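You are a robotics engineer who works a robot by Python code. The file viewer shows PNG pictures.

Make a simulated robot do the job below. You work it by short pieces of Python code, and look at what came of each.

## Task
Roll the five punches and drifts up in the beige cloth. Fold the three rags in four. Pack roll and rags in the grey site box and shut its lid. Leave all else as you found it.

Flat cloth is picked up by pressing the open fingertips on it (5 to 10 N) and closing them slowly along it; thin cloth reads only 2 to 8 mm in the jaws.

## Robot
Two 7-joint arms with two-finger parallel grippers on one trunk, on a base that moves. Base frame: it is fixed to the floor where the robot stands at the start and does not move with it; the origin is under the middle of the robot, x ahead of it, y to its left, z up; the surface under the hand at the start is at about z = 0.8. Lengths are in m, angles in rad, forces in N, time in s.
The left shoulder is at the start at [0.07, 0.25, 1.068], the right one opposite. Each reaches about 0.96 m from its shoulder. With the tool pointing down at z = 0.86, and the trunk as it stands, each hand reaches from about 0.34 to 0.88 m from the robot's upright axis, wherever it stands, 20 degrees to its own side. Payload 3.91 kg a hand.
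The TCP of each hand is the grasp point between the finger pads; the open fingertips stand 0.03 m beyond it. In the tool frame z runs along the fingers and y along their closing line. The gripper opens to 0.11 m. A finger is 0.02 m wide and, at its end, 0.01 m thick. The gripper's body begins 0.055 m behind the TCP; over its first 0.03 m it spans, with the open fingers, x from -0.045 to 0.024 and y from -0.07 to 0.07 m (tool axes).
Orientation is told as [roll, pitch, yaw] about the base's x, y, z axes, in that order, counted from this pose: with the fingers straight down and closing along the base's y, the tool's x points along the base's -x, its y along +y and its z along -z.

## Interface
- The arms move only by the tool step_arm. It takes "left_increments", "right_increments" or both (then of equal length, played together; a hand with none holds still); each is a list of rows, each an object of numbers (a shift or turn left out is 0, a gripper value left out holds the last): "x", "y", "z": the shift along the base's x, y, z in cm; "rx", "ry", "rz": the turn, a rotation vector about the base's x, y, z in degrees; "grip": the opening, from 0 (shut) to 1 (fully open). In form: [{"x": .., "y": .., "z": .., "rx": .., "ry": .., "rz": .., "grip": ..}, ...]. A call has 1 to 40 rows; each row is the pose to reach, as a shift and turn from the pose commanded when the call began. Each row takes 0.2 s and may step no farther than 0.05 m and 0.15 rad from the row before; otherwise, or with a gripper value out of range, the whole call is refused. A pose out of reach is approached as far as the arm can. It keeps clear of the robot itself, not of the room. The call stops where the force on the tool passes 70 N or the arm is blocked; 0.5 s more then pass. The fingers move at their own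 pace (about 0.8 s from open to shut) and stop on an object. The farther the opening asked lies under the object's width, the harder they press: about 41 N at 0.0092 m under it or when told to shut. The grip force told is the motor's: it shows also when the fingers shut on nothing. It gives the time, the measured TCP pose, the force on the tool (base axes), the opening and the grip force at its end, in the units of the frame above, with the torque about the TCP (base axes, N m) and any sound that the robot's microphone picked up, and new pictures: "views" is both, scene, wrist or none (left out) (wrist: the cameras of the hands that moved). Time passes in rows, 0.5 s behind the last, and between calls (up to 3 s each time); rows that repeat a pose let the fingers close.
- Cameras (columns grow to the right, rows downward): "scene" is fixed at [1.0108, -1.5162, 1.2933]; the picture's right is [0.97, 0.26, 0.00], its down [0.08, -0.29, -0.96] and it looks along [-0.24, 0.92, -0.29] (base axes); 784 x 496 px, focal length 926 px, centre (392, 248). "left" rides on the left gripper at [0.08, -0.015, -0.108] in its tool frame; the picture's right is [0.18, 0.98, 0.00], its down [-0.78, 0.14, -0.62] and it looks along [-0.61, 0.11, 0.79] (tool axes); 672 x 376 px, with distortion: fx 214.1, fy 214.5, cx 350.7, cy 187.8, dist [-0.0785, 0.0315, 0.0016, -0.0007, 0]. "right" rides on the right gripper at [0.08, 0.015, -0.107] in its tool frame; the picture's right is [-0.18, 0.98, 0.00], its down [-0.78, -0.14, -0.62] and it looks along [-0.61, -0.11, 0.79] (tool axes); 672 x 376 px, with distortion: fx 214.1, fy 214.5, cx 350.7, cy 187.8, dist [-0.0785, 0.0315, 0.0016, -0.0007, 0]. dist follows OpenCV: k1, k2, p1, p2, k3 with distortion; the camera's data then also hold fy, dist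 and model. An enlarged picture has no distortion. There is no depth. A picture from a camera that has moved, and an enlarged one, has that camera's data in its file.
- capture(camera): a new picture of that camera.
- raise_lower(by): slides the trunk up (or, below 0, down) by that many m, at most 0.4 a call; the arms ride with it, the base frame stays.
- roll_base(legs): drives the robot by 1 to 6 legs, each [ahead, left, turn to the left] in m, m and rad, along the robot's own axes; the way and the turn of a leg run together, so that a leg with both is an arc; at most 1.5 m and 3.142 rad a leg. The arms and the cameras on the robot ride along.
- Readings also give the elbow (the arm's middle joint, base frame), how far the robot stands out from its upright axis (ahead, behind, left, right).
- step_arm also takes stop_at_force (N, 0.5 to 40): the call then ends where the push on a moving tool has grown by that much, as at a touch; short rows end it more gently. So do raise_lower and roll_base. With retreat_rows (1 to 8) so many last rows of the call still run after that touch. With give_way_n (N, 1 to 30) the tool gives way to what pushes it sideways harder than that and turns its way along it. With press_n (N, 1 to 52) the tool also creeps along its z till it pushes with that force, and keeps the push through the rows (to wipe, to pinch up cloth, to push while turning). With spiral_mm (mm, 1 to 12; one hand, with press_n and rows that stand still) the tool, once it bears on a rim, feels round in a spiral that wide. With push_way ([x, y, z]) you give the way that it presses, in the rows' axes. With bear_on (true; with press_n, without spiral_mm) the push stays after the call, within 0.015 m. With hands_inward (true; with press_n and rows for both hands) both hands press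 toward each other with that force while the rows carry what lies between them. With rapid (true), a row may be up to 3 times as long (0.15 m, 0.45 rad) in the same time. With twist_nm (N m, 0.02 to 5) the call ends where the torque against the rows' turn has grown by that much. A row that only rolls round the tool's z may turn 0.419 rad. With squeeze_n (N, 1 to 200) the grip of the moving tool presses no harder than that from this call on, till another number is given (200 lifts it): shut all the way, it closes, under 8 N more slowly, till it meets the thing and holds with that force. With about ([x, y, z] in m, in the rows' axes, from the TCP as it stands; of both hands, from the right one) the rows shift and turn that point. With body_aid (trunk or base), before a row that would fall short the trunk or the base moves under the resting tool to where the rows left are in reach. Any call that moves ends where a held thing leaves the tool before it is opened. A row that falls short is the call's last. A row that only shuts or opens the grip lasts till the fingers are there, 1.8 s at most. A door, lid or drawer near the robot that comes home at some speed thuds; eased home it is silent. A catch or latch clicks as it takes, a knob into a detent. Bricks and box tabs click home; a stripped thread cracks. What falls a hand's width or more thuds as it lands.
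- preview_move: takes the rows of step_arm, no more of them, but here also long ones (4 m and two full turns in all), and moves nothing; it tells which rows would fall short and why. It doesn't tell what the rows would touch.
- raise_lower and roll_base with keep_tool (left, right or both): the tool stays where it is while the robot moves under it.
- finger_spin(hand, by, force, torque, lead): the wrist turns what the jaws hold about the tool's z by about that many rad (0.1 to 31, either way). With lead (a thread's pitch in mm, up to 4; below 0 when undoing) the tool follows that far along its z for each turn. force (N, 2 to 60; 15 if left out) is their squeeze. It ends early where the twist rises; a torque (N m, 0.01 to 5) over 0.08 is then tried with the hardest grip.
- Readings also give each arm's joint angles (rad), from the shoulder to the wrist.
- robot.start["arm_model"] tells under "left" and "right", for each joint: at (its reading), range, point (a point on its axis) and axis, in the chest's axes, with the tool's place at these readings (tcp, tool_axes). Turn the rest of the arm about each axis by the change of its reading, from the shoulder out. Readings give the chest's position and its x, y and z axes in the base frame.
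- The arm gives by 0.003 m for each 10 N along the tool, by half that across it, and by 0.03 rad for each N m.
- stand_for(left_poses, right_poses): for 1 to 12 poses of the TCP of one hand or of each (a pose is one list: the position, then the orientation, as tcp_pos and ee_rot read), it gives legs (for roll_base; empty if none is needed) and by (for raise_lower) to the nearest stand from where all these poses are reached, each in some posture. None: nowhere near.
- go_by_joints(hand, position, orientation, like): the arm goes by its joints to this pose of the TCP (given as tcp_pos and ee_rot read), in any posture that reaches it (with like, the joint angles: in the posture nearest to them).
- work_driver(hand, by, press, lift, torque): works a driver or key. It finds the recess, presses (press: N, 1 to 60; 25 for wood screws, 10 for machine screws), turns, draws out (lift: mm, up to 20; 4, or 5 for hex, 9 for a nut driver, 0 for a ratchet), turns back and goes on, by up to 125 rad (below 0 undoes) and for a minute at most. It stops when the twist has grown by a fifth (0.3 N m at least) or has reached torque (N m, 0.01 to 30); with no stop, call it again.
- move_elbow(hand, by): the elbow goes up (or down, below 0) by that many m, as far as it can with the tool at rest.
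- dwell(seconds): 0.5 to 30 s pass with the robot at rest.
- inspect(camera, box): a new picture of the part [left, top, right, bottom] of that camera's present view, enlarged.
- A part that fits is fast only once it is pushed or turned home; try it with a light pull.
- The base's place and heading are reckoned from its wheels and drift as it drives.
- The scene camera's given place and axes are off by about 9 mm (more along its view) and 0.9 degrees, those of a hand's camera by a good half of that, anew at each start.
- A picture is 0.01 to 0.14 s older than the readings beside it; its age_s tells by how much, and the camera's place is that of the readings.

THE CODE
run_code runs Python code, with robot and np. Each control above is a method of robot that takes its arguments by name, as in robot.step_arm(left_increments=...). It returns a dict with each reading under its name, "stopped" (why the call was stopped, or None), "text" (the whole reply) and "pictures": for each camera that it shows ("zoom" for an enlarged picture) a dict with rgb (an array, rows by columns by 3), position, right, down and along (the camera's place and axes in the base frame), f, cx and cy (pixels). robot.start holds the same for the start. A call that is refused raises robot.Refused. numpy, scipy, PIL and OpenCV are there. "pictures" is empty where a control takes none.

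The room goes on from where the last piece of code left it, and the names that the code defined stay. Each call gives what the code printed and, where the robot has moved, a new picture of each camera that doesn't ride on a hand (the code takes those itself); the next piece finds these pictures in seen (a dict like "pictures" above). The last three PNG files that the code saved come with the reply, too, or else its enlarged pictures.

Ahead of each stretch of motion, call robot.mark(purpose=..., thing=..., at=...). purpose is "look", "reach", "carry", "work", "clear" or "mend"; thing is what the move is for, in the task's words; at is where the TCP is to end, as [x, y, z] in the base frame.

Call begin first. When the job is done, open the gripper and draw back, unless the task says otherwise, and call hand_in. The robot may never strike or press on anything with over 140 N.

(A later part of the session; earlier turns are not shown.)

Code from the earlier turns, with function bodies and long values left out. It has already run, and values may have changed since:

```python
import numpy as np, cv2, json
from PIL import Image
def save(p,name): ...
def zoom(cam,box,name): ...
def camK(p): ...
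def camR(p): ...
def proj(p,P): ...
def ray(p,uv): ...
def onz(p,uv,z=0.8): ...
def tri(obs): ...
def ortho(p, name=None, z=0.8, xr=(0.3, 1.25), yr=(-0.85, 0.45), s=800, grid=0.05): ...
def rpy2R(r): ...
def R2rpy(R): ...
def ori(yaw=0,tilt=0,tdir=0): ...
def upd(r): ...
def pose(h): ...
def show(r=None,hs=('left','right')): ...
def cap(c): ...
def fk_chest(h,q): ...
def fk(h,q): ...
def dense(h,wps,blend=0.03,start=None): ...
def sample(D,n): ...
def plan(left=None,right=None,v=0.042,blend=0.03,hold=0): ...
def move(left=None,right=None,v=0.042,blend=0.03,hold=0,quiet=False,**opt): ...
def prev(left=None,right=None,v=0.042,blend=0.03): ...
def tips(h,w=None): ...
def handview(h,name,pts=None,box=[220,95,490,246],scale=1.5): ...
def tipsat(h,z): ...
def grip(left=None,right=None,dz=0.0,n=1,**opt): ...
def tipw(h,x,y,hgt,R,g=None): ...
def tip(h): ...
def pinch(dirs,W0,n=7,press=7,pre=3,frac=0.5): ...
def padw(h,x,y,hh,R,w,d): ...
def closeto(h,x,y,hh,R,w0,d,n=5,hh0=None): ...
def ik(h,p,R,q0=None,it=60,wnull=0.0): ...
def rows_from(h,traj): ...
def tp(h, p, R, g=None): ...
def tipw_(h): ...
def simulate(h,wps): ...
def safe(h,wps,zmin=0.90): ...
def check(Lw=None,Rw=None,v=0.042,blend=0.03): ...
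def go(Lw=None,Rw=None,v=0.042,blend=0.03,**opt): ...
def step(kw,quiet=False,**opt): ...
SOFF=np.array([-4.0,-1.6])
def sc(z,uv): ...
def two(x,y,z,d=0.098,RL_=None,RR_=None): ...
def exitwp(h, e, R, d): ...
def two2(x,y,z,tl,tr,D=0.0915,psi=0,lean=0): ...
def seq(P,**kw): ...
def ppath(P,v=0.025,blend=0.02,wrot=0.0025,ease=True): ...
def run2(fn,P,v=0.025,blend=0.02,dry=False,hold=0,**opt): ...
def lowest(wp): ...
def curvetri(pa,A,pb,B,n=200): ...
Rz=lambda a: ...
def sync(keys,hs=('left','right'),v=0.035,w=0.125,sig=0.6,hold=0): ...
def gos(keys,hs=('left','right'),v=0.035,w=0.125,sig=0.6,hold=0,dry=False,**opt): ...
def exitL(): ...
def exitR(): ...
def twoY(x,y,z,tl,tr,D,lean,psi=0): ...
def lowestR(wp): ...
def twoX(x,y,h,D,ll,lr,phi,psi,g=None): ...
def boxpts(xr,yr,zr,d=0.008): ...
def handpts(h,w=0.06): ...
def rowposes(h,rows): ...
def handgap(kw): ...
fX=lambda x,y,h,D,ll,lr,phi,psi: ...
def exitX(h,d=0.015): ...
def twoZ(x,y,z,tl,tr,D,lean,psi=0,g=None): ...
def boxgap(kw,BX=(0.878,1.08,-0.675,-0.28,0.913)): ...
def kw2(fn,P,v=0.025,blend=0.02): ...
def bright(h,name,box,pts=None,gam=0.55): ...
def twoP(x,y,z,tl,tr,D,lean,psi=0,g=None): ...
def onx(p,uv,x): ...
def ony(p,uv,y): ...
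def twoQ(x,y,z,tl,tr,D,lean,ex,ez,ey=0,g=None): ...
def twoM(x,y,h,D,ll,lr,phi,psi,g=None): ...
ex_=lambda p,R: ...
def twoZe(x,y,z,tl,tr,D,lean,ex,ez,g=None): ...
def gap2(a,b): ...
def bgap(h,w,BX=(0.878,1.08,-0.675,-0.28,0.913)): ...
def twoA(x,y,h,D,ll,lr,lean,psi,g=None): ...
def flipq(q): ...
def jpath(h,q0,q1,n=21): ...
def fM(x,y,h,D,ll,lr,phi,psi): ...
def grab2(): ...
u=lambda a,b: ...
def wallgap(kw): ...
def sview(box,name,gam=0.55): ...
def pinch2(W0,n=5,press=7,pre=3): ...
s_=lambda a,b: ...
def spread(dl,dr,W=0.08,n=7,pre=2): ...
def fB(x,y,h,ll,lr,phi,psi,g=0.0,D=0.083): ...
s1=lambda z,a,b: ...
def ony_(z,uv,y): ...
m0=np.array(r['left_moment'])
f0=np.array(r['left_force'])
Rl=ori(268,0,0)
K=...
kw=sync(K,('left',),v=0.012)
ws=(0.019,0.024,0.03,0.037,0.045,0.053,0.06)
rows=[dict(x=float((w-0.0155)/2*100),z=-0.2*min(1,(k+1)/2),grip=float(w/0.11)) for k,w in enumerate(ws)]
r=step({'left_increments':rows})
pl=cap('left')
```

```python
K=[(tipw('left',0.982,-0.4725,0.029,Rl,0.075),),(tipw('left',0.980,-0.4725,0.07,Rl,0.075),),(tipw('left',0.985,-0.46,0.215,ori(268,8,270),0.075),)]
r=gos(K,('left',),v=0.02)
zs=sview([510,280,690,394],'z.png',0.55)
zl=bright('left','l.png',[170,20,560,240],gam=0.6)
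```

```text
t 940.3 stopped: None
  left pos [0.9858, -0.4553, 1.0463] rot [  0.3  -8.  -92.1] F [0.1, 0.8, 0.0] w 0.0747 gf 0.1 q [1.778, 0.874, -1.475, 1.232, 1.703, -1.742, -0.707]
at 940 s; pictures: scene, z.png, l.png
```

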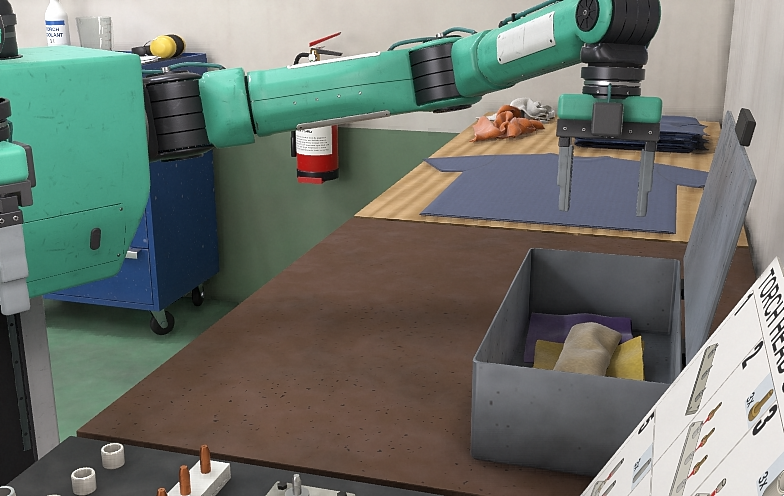

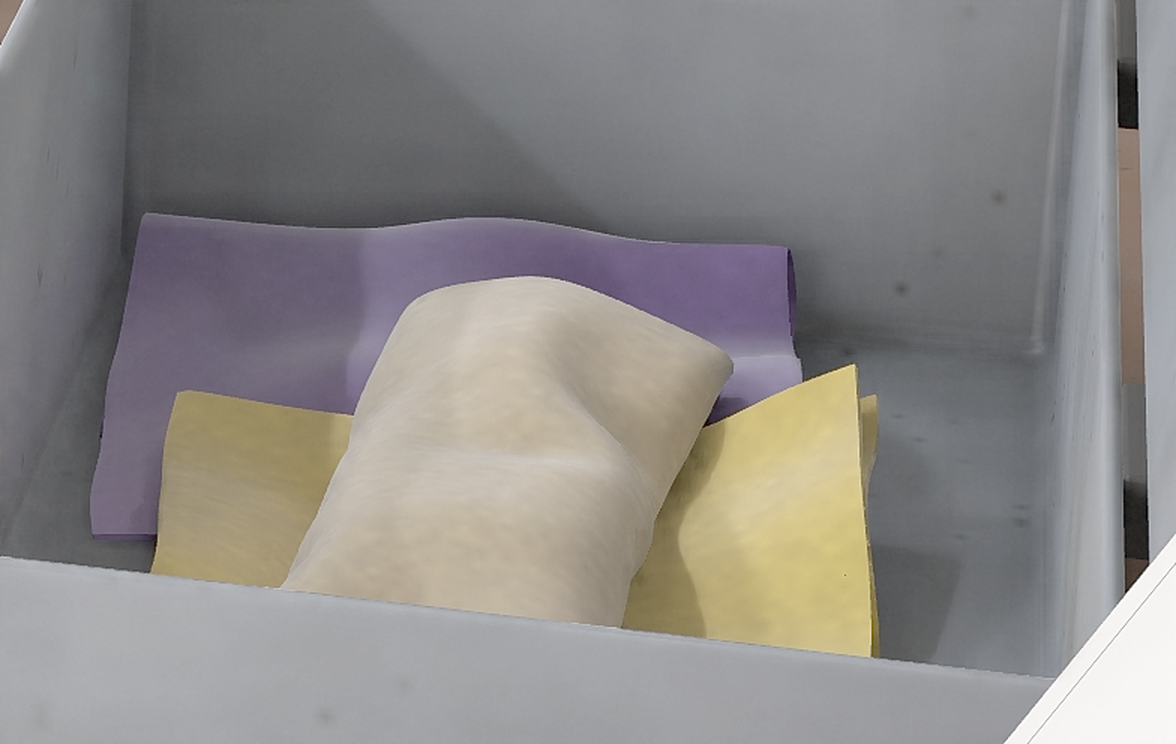

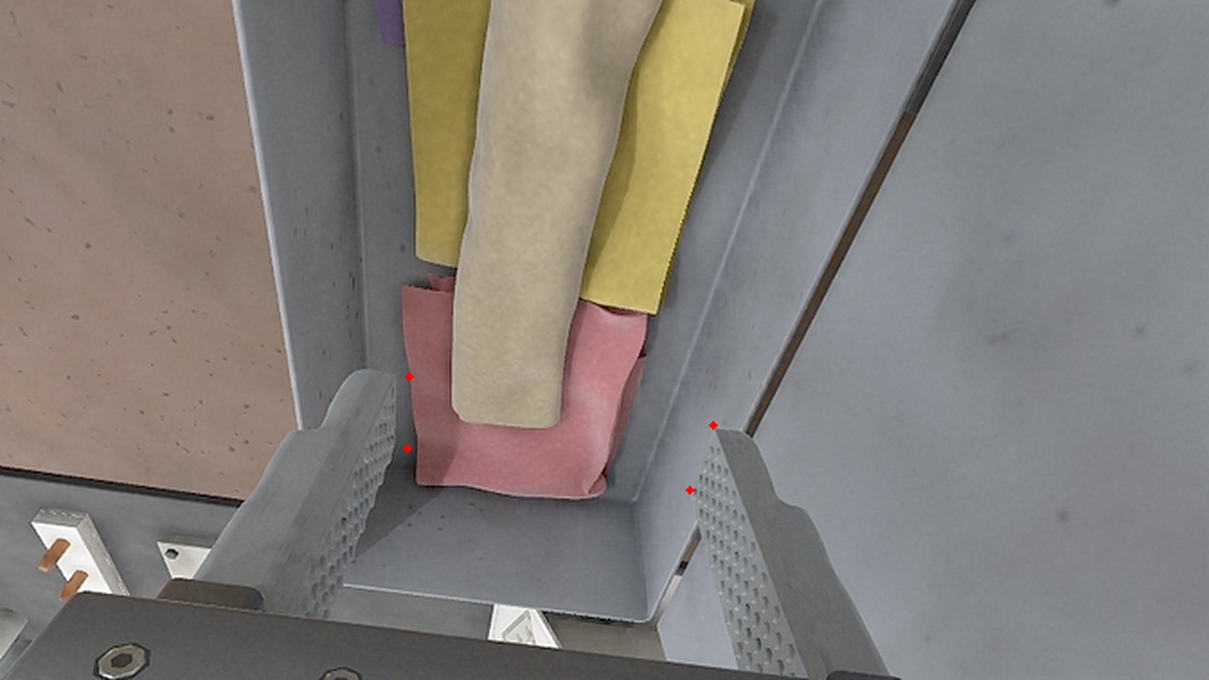

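```python
HX=np.array([1.089,-0.485,0.909]); ex=Rz(-2)@np.array([1,0,0.])
def lidpt(th,r,off=0.0):
    t=np.radians(th); return HX+r*(-np.cos(t)*ex+np.sin(t)*np.array([0,0,1.]))+off*(np.sin(t)*ex+np.cos(t)*np.array([0,0,1.]))
def lidwp(th,p,w,depth=0.012,r=0.226,off=0.002):
    R=ori(268,p,-2); return tp('left',lidpt(th,r,off)+R[:,2]*depth,R,w)
print(lidpt(100.5,0.207).round(3),lidpt(100.5,0.235,0.002).round(3),lidpt(0,0.235,0.002).round(3))
pre=lidwp(100.5,25,0.045,depth=-0.04)
mid=tp('left',[1.03,-0.478,1.15],ori(268,14,-20),0.045)
arc=[lidwp(th,p,0.03) for th,p in((100.5,25),(90,25),(75,27),(60,32),(45,40),(30,49),(15,58),(0,65))]
o=simulate('left',[mid,pre]+arc)
for x in o[::max(1,len(o)//12)]: print(np.round(x[0],2),round(x[1],4),x[2][3].round(3))
gos([(mid,),(pre,)]+[(a,) for a in arc],('left',),dry=True)
```

```text
[ 1.127 -0.486  1.113] [ 1.134 -0.487  1.14 ] [ 0.854 -0.477  0.911]
[ 1.79  0.85 -1.48  1.2   1.69 -1.75 -0.72] 0.0 [ 0.742 -0.173  1.138]
[ 1.84  0.81 -1.48  1.15  1.65 -1.77 -0.73] 0.0 [ 0.743 -0.186  1.154]
[ 1.89  0.77 -1.48  1.09  1.6  -1.78 -0.76] 0.0 [ 0.743 -0.201  1.172]
[ 1.94  0.72 -1.49  1.02  1.56 -1.79 -0.8 ] 0.0 [ 0.741 -0.218  1.191]
[ 1.97  0.66 -1.51  0.91  1.5  -1.76 -0.86] 0.0 [ 0.74  -0.24   1.205]
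[ 1.98  0.58 -1.54  0.77  1.42 -1.69 -0.95] 0.0 [ 0.74  -0.269  1.213]
[ 1.96  0.53 -1.56  0.66  1.38 -1.61 -1.01] 0.0 [ 0.742 -0.292  1.211]
[ 1.93  0.53 -1.56  0.66  1.37 -1.56 -1.01] 0.0 [ 0.746 -0.291  1.199]
[ 1.93  0.61 -1.56  0.84  1.37 -1.58 -0.91] 0.0001 [ 0.746 -0.26   1.193]
[ 1.94  0.71 -1.56  1.07  1.36 -1.61 -0.78] 0.0001 [ 0.743 -0.223  1.189]
[ 1.94  0.79 -1.56  1.27  1.35 -1.63 -0.66] 0.0 [ 0.737 -0.192  1.184]
[ 1.94  0.86 -1.57  1.46  1.32 -1.62 -0.54] 0.0 [ 0.731 -0.165  1.176]
[ 1.94  0.92 -1.58  1.65  1.26 -1.61 -0.42] 0.0 [ 0.725 -0.142  1.167]
[ 1.92  0.97 -1.6   1.82  1.17 -1.59 -0.3 ] 0.0 [ 0.719 -0.124  1.157]
[ 1.89  1.01 -1.63  1.97  1.05 -1.57 -0.18] 0.0 [ 0.715 -0.111  1.146]
[ 1.85  1.04 -1.68  2.09  0.9  -1.57 -0.07] 0.0 [ 0.714 -0.103  1.134]
[ 1.79  1.05 -1.74  2.19  0.72 -1.58  0.05] 0.0 [ 0.715 -0.101  1.12 ]
[ 1.73  1.04 -1.8   2.24  0.54 -1.59  0.15] 0.0 [ 0.718 -0.104  1.104]
[ 1.66  1.03 -1.86  2.26  0.37 -1.61  0.24] 0.0 [ 0.722 -0.11   1.088]
[ 1.63  1.02 -1.88  2.26  0.32 -1.62  0.26] 0.0 [ 0.723 -0.113  1.082]
22 rows every row is in reach [(True, np.float64(1.082))]
at 940 s; pictures: scene
```

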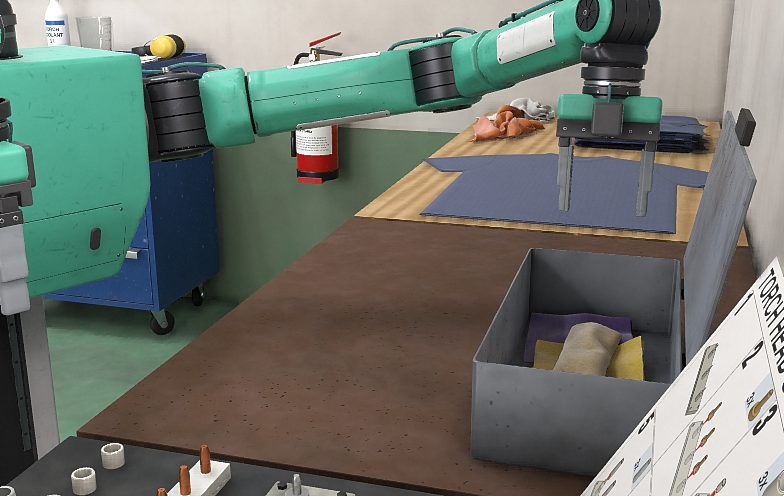

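```python
mid=tp('left',[1.015,-0.435,1.13],ori(268,9,20),0.045)
robot.mark(purpose='reach',thing='lid of the grey site box',at=[float(v) for v in lidwp(100.5,25,0.04)[0]])
r=gos([(mid,)],('left',),v=0.035)
zl=bright('left','l0.png',[170,0,480,174],gam=0.6)
r=gos([(tp('left',[1.07,-0.47,1.185],ori(268,19,3),0.045),),(pre,)],('left',),v=0.03)
zl=bright('left','l.png',[220,70,500,227],gam=0.7); zt=sview([670,50,784,175],'t.png',0.7)
```

```text
t 941.9 stopped: None
  left pos [1.0105, -0.436, 1.16] rot [  8.    3.4 -92.1] F [0.0, 0.6, -0.1] w 0.0446 gf 0.1 q [1.984, 0.738, -1.545, 1.028, 1.532, -1.923, -0.84]
t 943.9 stopped: None
  left pos [1.1023, -0.4866, 1.1938] rot [ 25.1  -0.2 -91.9] F [0.2, 0.3, -0.3] w 0.0446 gf 0.0 q [1.986, 0.536, -1.559, 0.679, 1.372, -1.62, -0.997]
at 944 s; pictures: scene, l0.png, l.png, t.png
```

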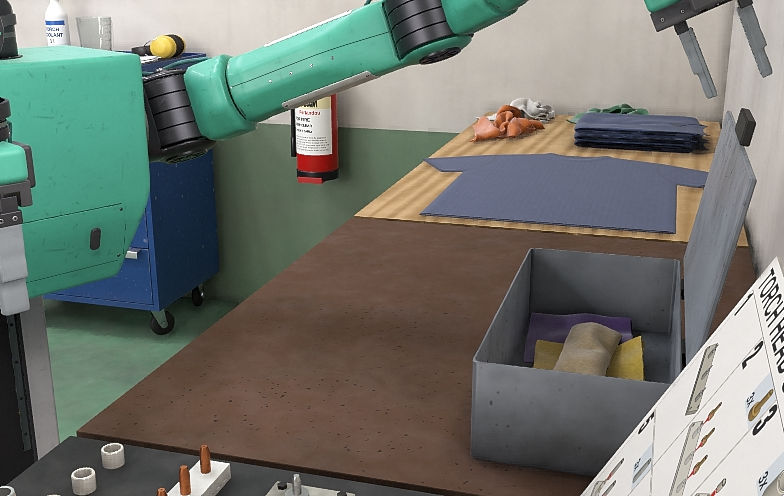

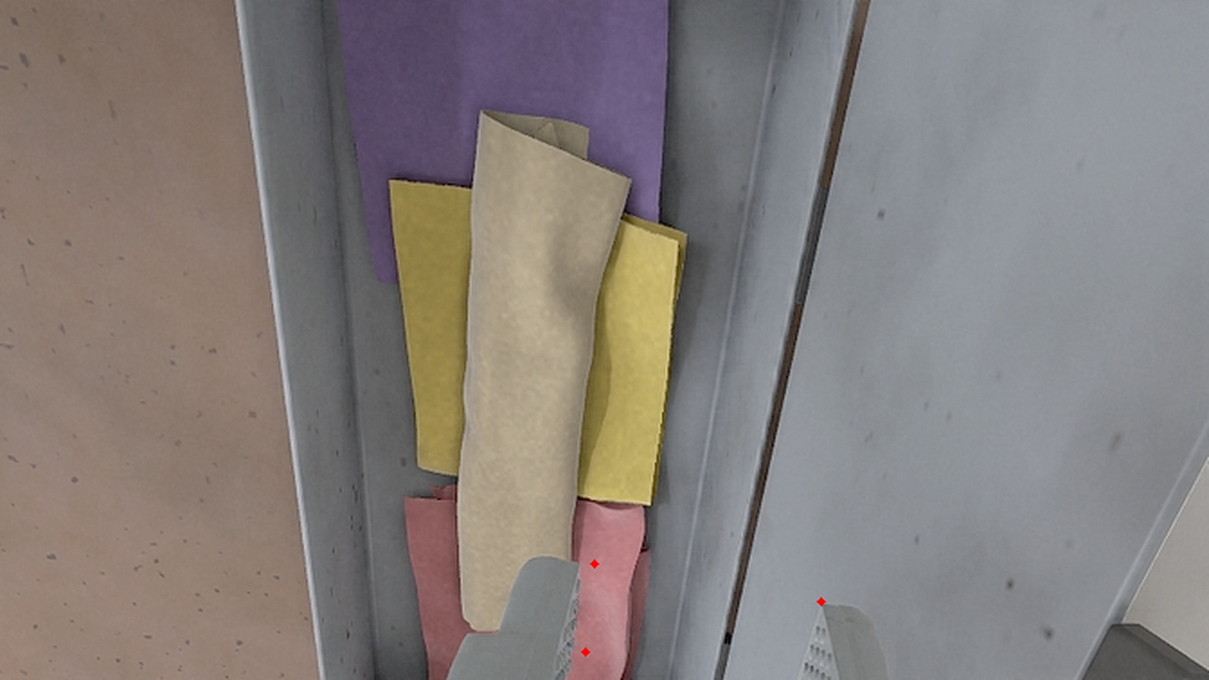

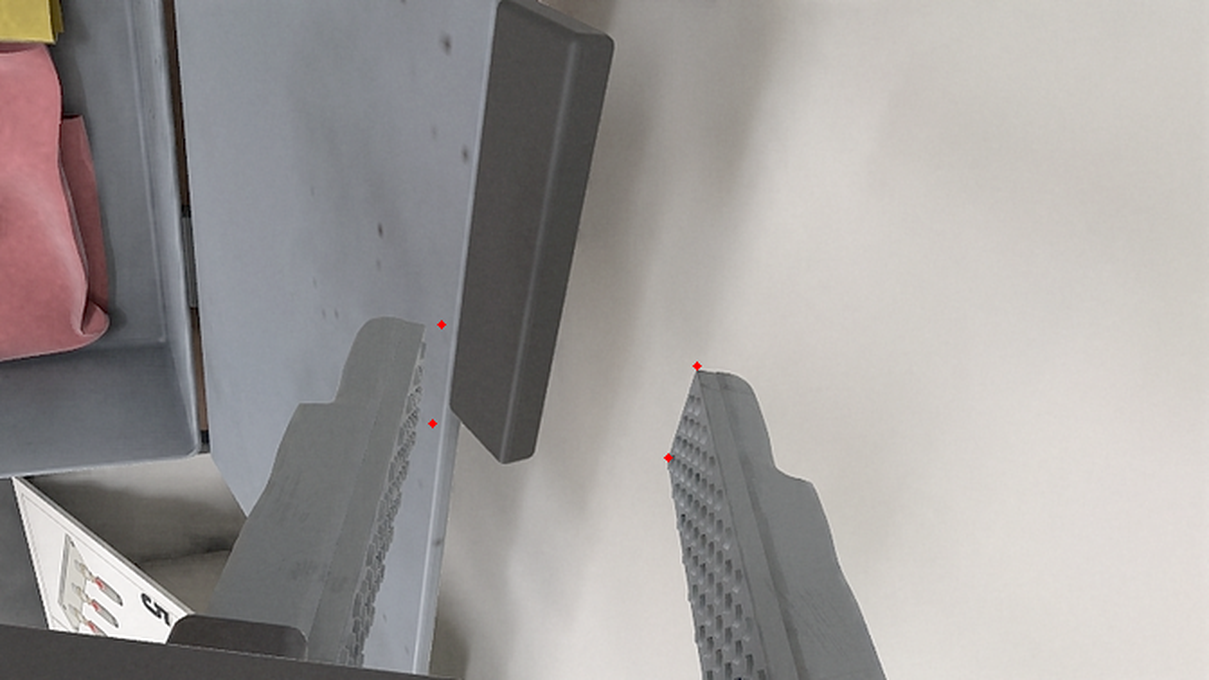

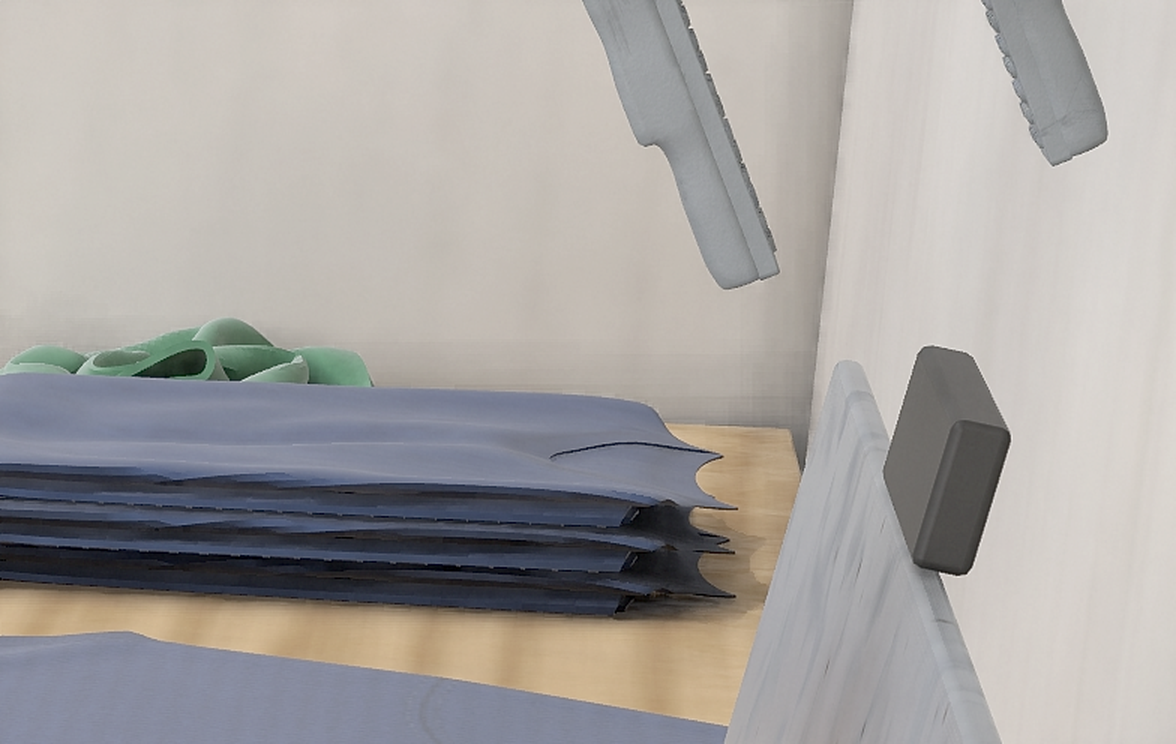

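```python
im=Image.open('l0.png').crop((440,80,680,230)).resize((1200,750),Image.LANCZOS); im.save('c.png')
for n,a,b in(('tab tip -y front',(503,463),(957,422)),('tab tip -y back',(534,457),(1010,433)),('tab tip +y front',(577,35),(925,347)),('tab tip +y back',(613,40),(968,353)),('root -y',(452,408),(914,562))):
    print(n,tri([(zl,u(*a)),(zt,s1(zt,*b))]))
t=tips('left'); print(t.round(4)); print((proj(zt,t)+SOFF*zt['f']/925.5)*1.5)
```

```text
tab tip -y front (array([ 1.1221, -0.5249,  1.1379]), [0.0021628042719690705, 0.0021628042719693983])
tab tip -y back (array([ 1.1307, -0.5258,  1.1365]), [0.002137489618206863, 0.00213748961820705])
tab tip +y front (array([ 1.1254, -0.4353,  1.1376]), [0.0020700657099554935, 0.0020700657099554155])
tab tip +y back (array([ 1.1329, -0.4359,  1.1368]), [0.0020700379872010607, 0.002070037987200932])
root -y (array([ 1.1179, -0.5246,  1.1139]), [0.0019541889513569753, 0.0019541889513570295])
[[ 1.0952 -0.4765  1.1571]
 [ 1.0945 -0.4965  1.1572]
 [ 1.1355 -0.4778  1.1761]
 [ 1.1349 -0.4978  1.1761]]
[[ 768.6036  269.9214]
 [ 772.8637  284.7018]
 [1023.4623  170.5598]
 [1032.7386  183.673 ]]
at 944 s; pictures: c.png
```

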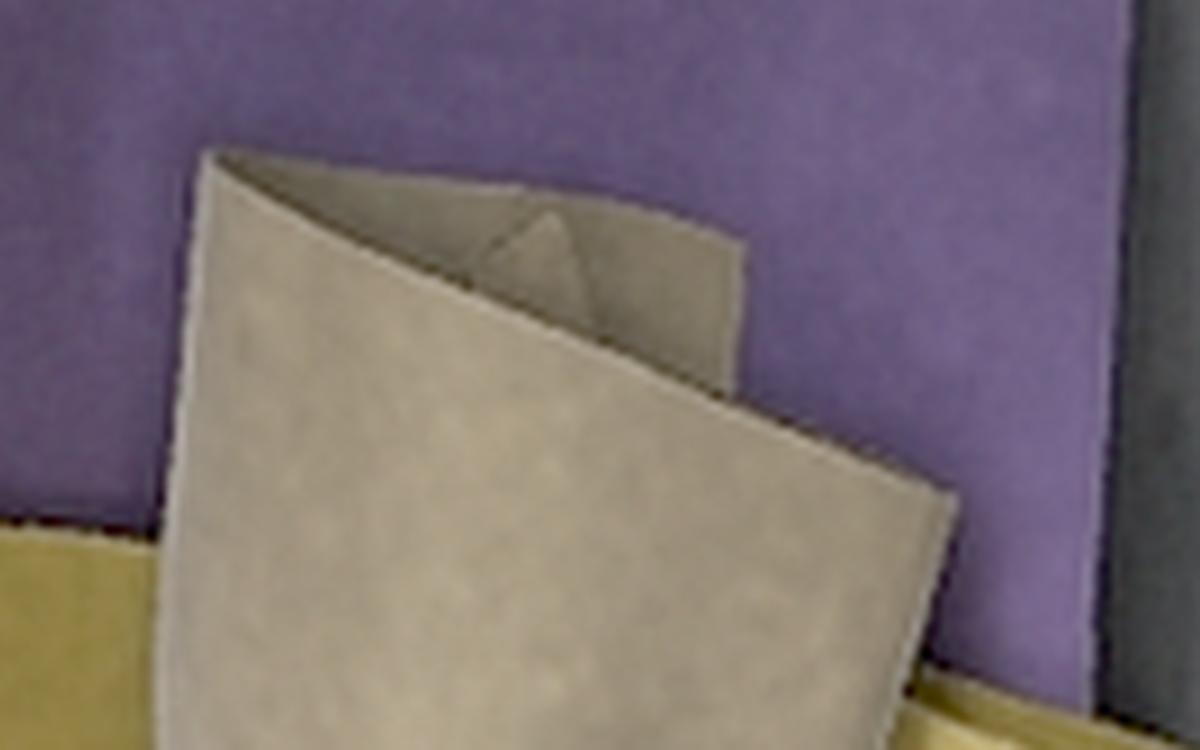

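```python
HX=np.array([1.085,-0.481,0.907])
def lidwp(th,p,w,depth=0.012,r=0.222,off=0.0):
    R=ori(268,p,-2); return tp('left',lidpt(th,r,off)+R[:,2]*depth,R,w)
r=gos([(lidwp(100.3,25,0.045),)],('left',),v=0.018)
f0=np.array(r['left_force']); m0=np.array(r['left_moment'])
zt=sview([660,60,784,185],'t0.png',0.7)
def arcrows(ths,pf,wf,**k): return {'left_increments':rows_from('left',[lidwp(t,pf(t),wf(t),**k) for t in ths])}
pf=lambda t:float(np.interp(t,[0,15,30,45,60,75,100],[65,58,49,40,32,27,25]))
wf=lambda t:float(np.interp(t,[0,30,60,80,100],[0.026,0.022,0.02,0.026,0.034]))
robot.mark(purpose='work',thing='lid of the grey site box',at=[float(v) for v in lidwp(0,65,0.02)[0]])
r=step(arcrows([99,97,94,90,85,80,76,74],pf,wf))
print(np.array(r['left_force'])-f0,np.array(r['left_moment'])-m0)
zt=sview([580,40,784,290],'t.png',0.7); zl=bright('left','l.png',[220,70,500,227],gam=0.7)
```

```text
t 945.4 stopped: None
  left pos [1.1166, -0.4816, 1.1419] rot [ 25.1  -0.2 -91.9] F [0.0, 0.4, -0.2] w 0.0446 gf 0.0 q [1.908, 0.585, -1.545, 0.742, 1.349, -1.557, -0.969]
t 947.9 stopped: None
  left pos [1.0159, -0.4787, 1.1362] rot [ 27.    0.5 -91.8] F [-0.7, 0.7, -0.5] w 0.0257 gf 0.4 q [1.943, 0.81, -1.548, 1.314, 1.347, -1.649, -0.641]
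[-0.7  0.3 -0.3] [0.02 0.07 0.01]
at 948 s; pictures: scene, t0.png, t.png, l.png
```

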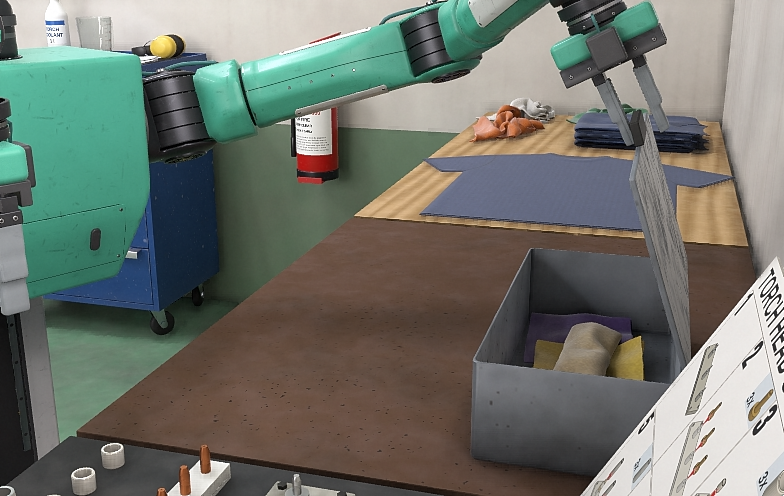

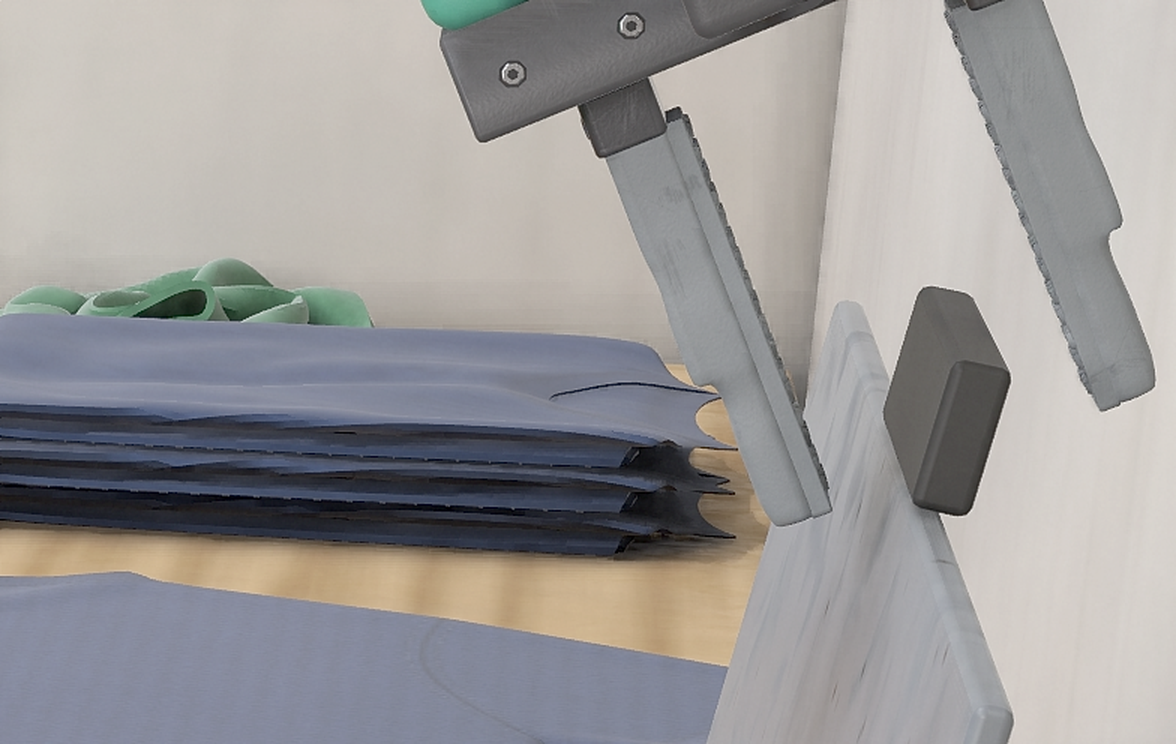

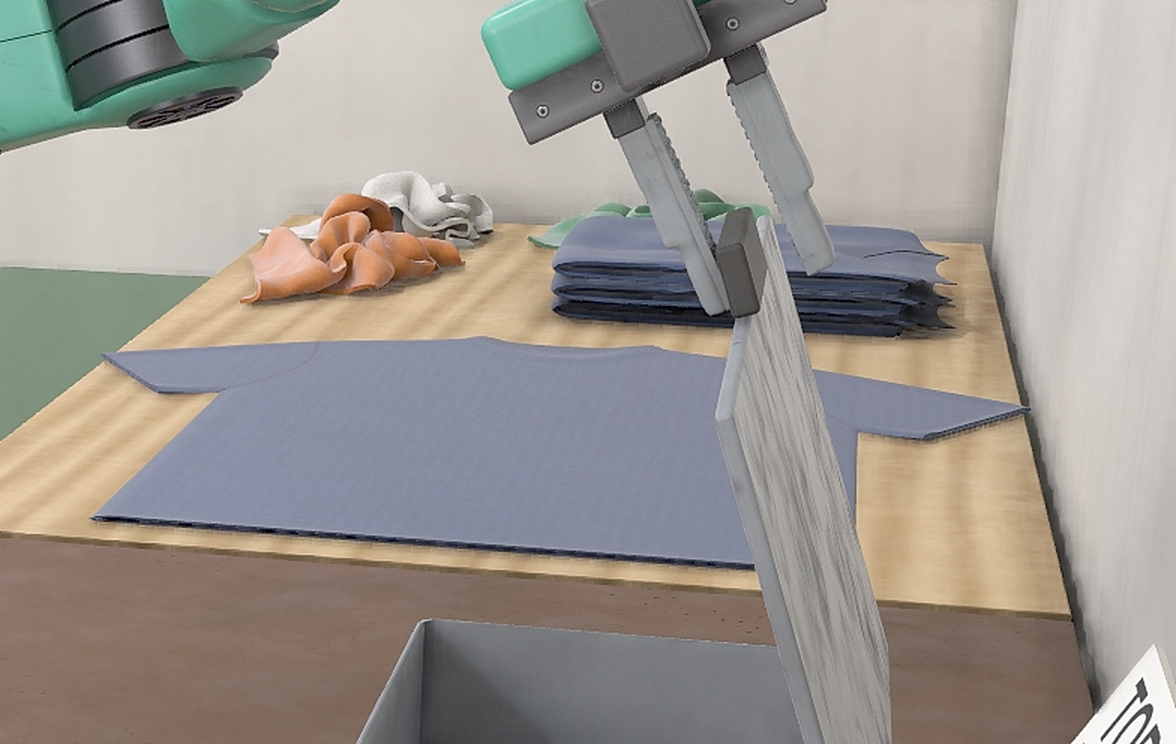

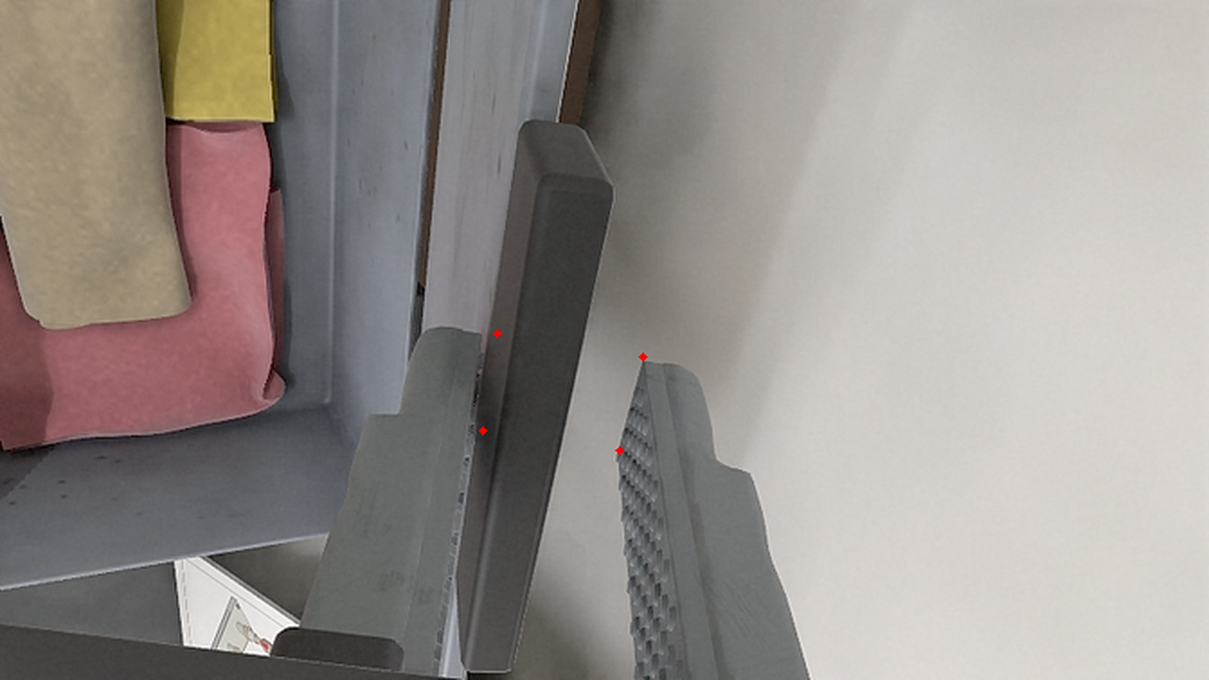

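```python
ths=[72,68,63,57,51,45,39,33,27,22,17,13,10,8,7]
r=step(arcrows(ths,pf,wf))
print(np.array(r['left_force'])-f0,np.array(r['left_moment'])-m0)
zt=sview([420,215,600,329],'t.png',0.7); zl=bright('left','l.png',[220,70,500,227],gam=0.7)
```

```text
t 951.4 stopped: None
  left pos [0.8484, -0.473, 0.9417] rot [ 61.9  -0.1 -92.4] F [-0.6, 1.0, -2.7] w 0.0232 gf 1.3 q [1.693, 1.058, -1.836, 2.279, 0.44, -1.597, 0.197]
[-0.6  0.6 -2.5] [0.01 0.01 0.01]
at 951 s; pictures: scene, t.png, l.png
```

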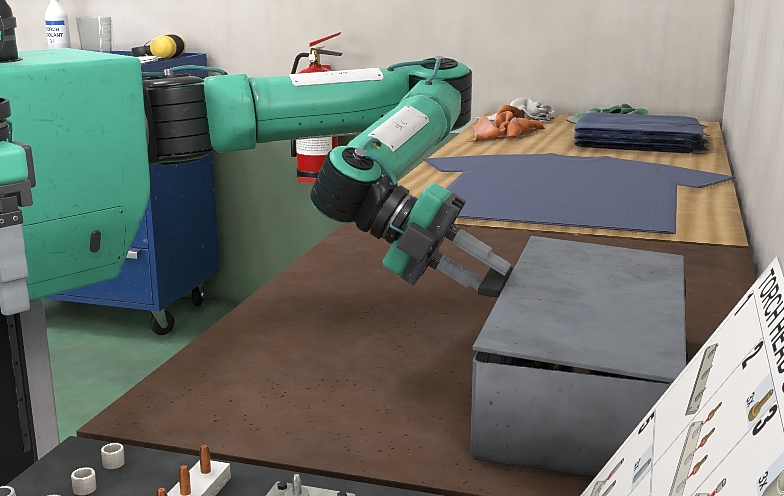

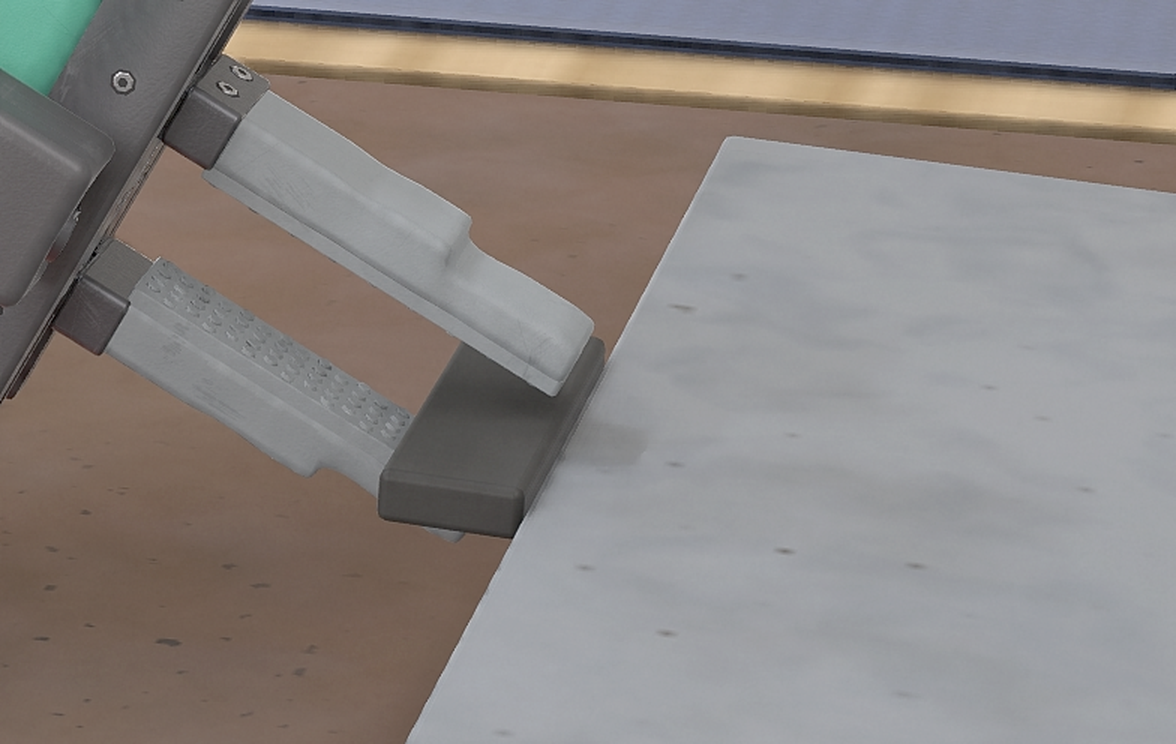

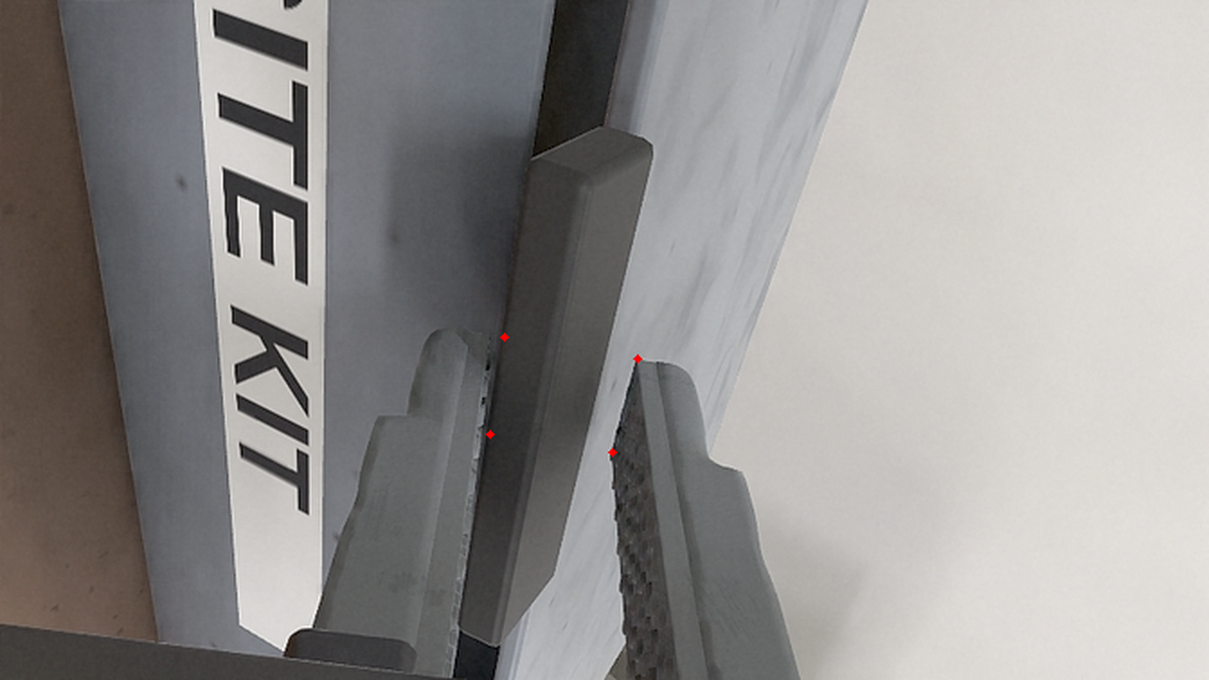

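```python
rows=[dict(x=-0.03*min(k,6),z=-0.28*k) for k in range(1,11)]
r=step({'left_increments':rows},stop_at_force=10)
print(np.array(r['left_force'])-f0,np.array(r['left_moment'])-m0); print(r['text'][-400:])
zt=sview([430,230,710,407],'t.png',0.7); zl=bright('left','l.png',[220,70,500,227],gam=0.7)
```

```text
t 953.8 stopped: stopped in row 10 (left hand): the force on the tool changed by as much as was asked; the commanded pose now lies on the row's line, as far along as the tool got
  left pos [0.8474, -0.4729, 0.9261] rot [ 62.8  -0.4 -92.4] F [1.9, 0.0, 3.7] w 0.0248 gf 2.2 q [1.651, 1.054, -1.847, 2.278, 0.38, -1.595, 0.227]
[ 1.9 -0.4  3.9] [ 0.04 -0.16 -0.08]
433]
robot x, y, heading: [0.1817, -0.4739, -0.513]
stands out: [0.62, 0.29, 0.66, 0.61]
chest position: [0.1843, -0.4781, 1.0716]
chest axes: [[0.8724, -0.4887, -0.0033], [0.4887, 0.8724, -0.0001], [0.0029, -0.0015, 1.0]]
stops so far: 1
stopped in row 10 (left hand): the force on the tool changed by as much as was asked; the commanded pose now lies on the row's line, as far along as the tool got
at 954 s; pictures: scene, t.png, l.png
```

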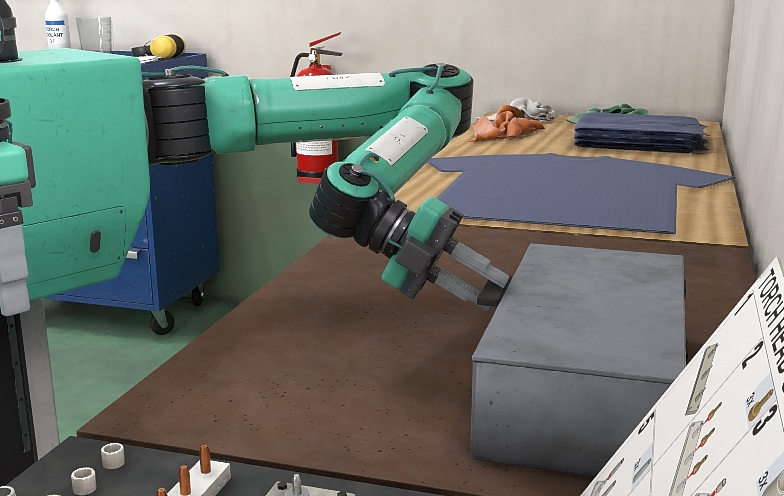

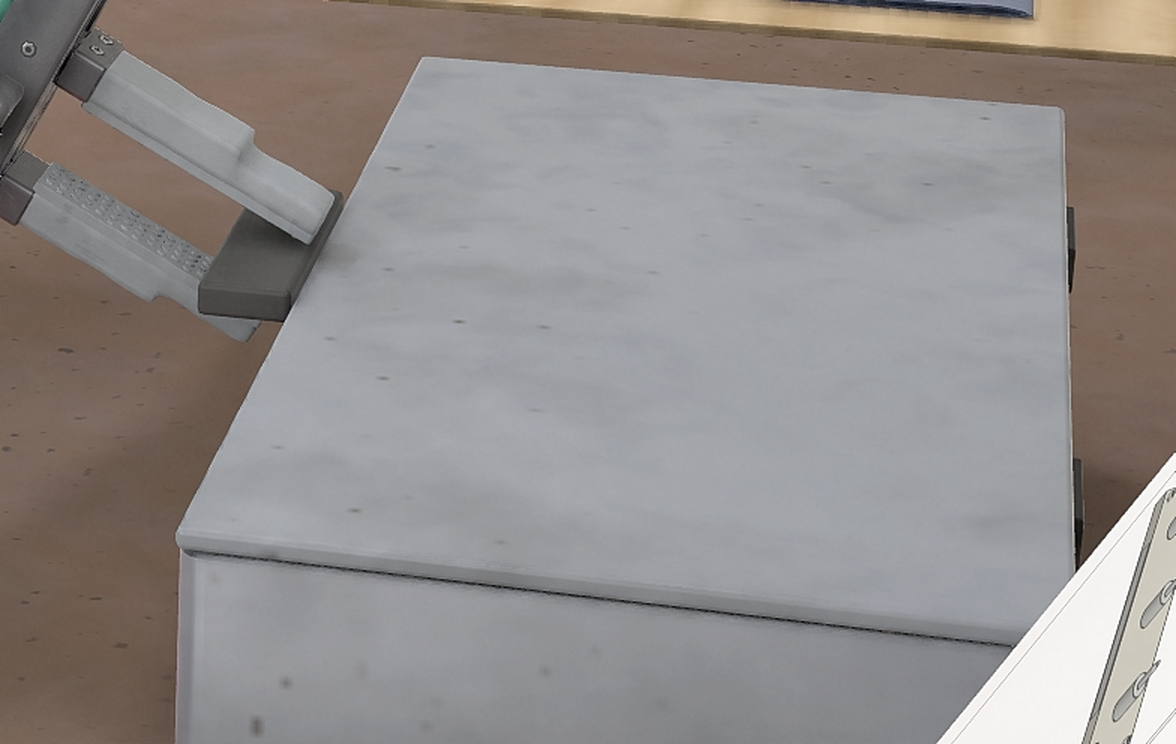

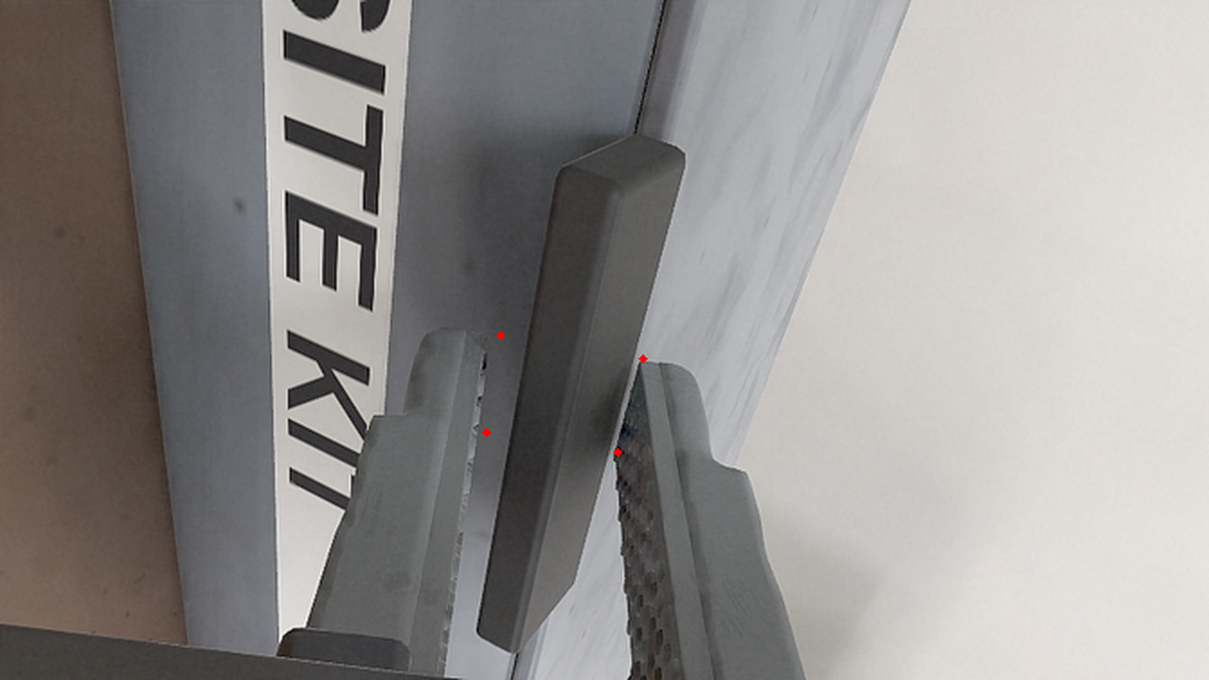

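```python
pL,RL=pose('left'); d=RL[:,2]
K=[((pL-d*0.012,RL,0.06),),((pL-d*0.05,RL,0.07),),((pL-d*0.11+np.array([0,0.01,0.04]),ori(268,50,-2),0.11),)]
robot.mark(purpose='clear',thing='lid of the grey site box',at=[float(v) for v in K[-1][0][0]])
kw=sync(K,('left',),v=0.025)
kw['right_increments']=[dict(grip=1.0)]*len(kw['left_increments'])
print(robot.preview_move(**kw)['text'][:200])
r=step(kw)
s=cap('scene'); Image.fromarray(s['rgb']).resize((1568,992),Image.LANCZOS).save('s.png')
pl=cap('left'); pr=cap('right')
Image.fromarray(np.vstack([pl['rgb'],pr['rgb']])).resize((1210,1354),Image.LANCZOS).save('h.png')
s0=robot.start['pictures']['scene']['rgb']; Image.fromarray(s0).resize((1568,992),Image.LANCZOS).save('s0.png')
```

```text
every row is in reach
t 955.9 stopped: None
  left pos [0.7492, -0.458, 1.0148] rot [ 49.1   0.1 -91.9] F [0.3, 0.0, -0.5] w 0.11 gf 0.1 q [1.838, 1.058, -1.607, 2.466, 0.967, -1.822, 0.194]
  right pos [0.499, -0.888, 1.0487] rot [ 0.1 -0.5 58.6] F [0.1, 0.4, -0.4] w 0.11 gf 0.2 q [1.827, 0.85, -1.405, 2.032, 1.892, -1.801, -0.298]
at 956 s; pictures: scene, s.png, h.png, s0.png
```

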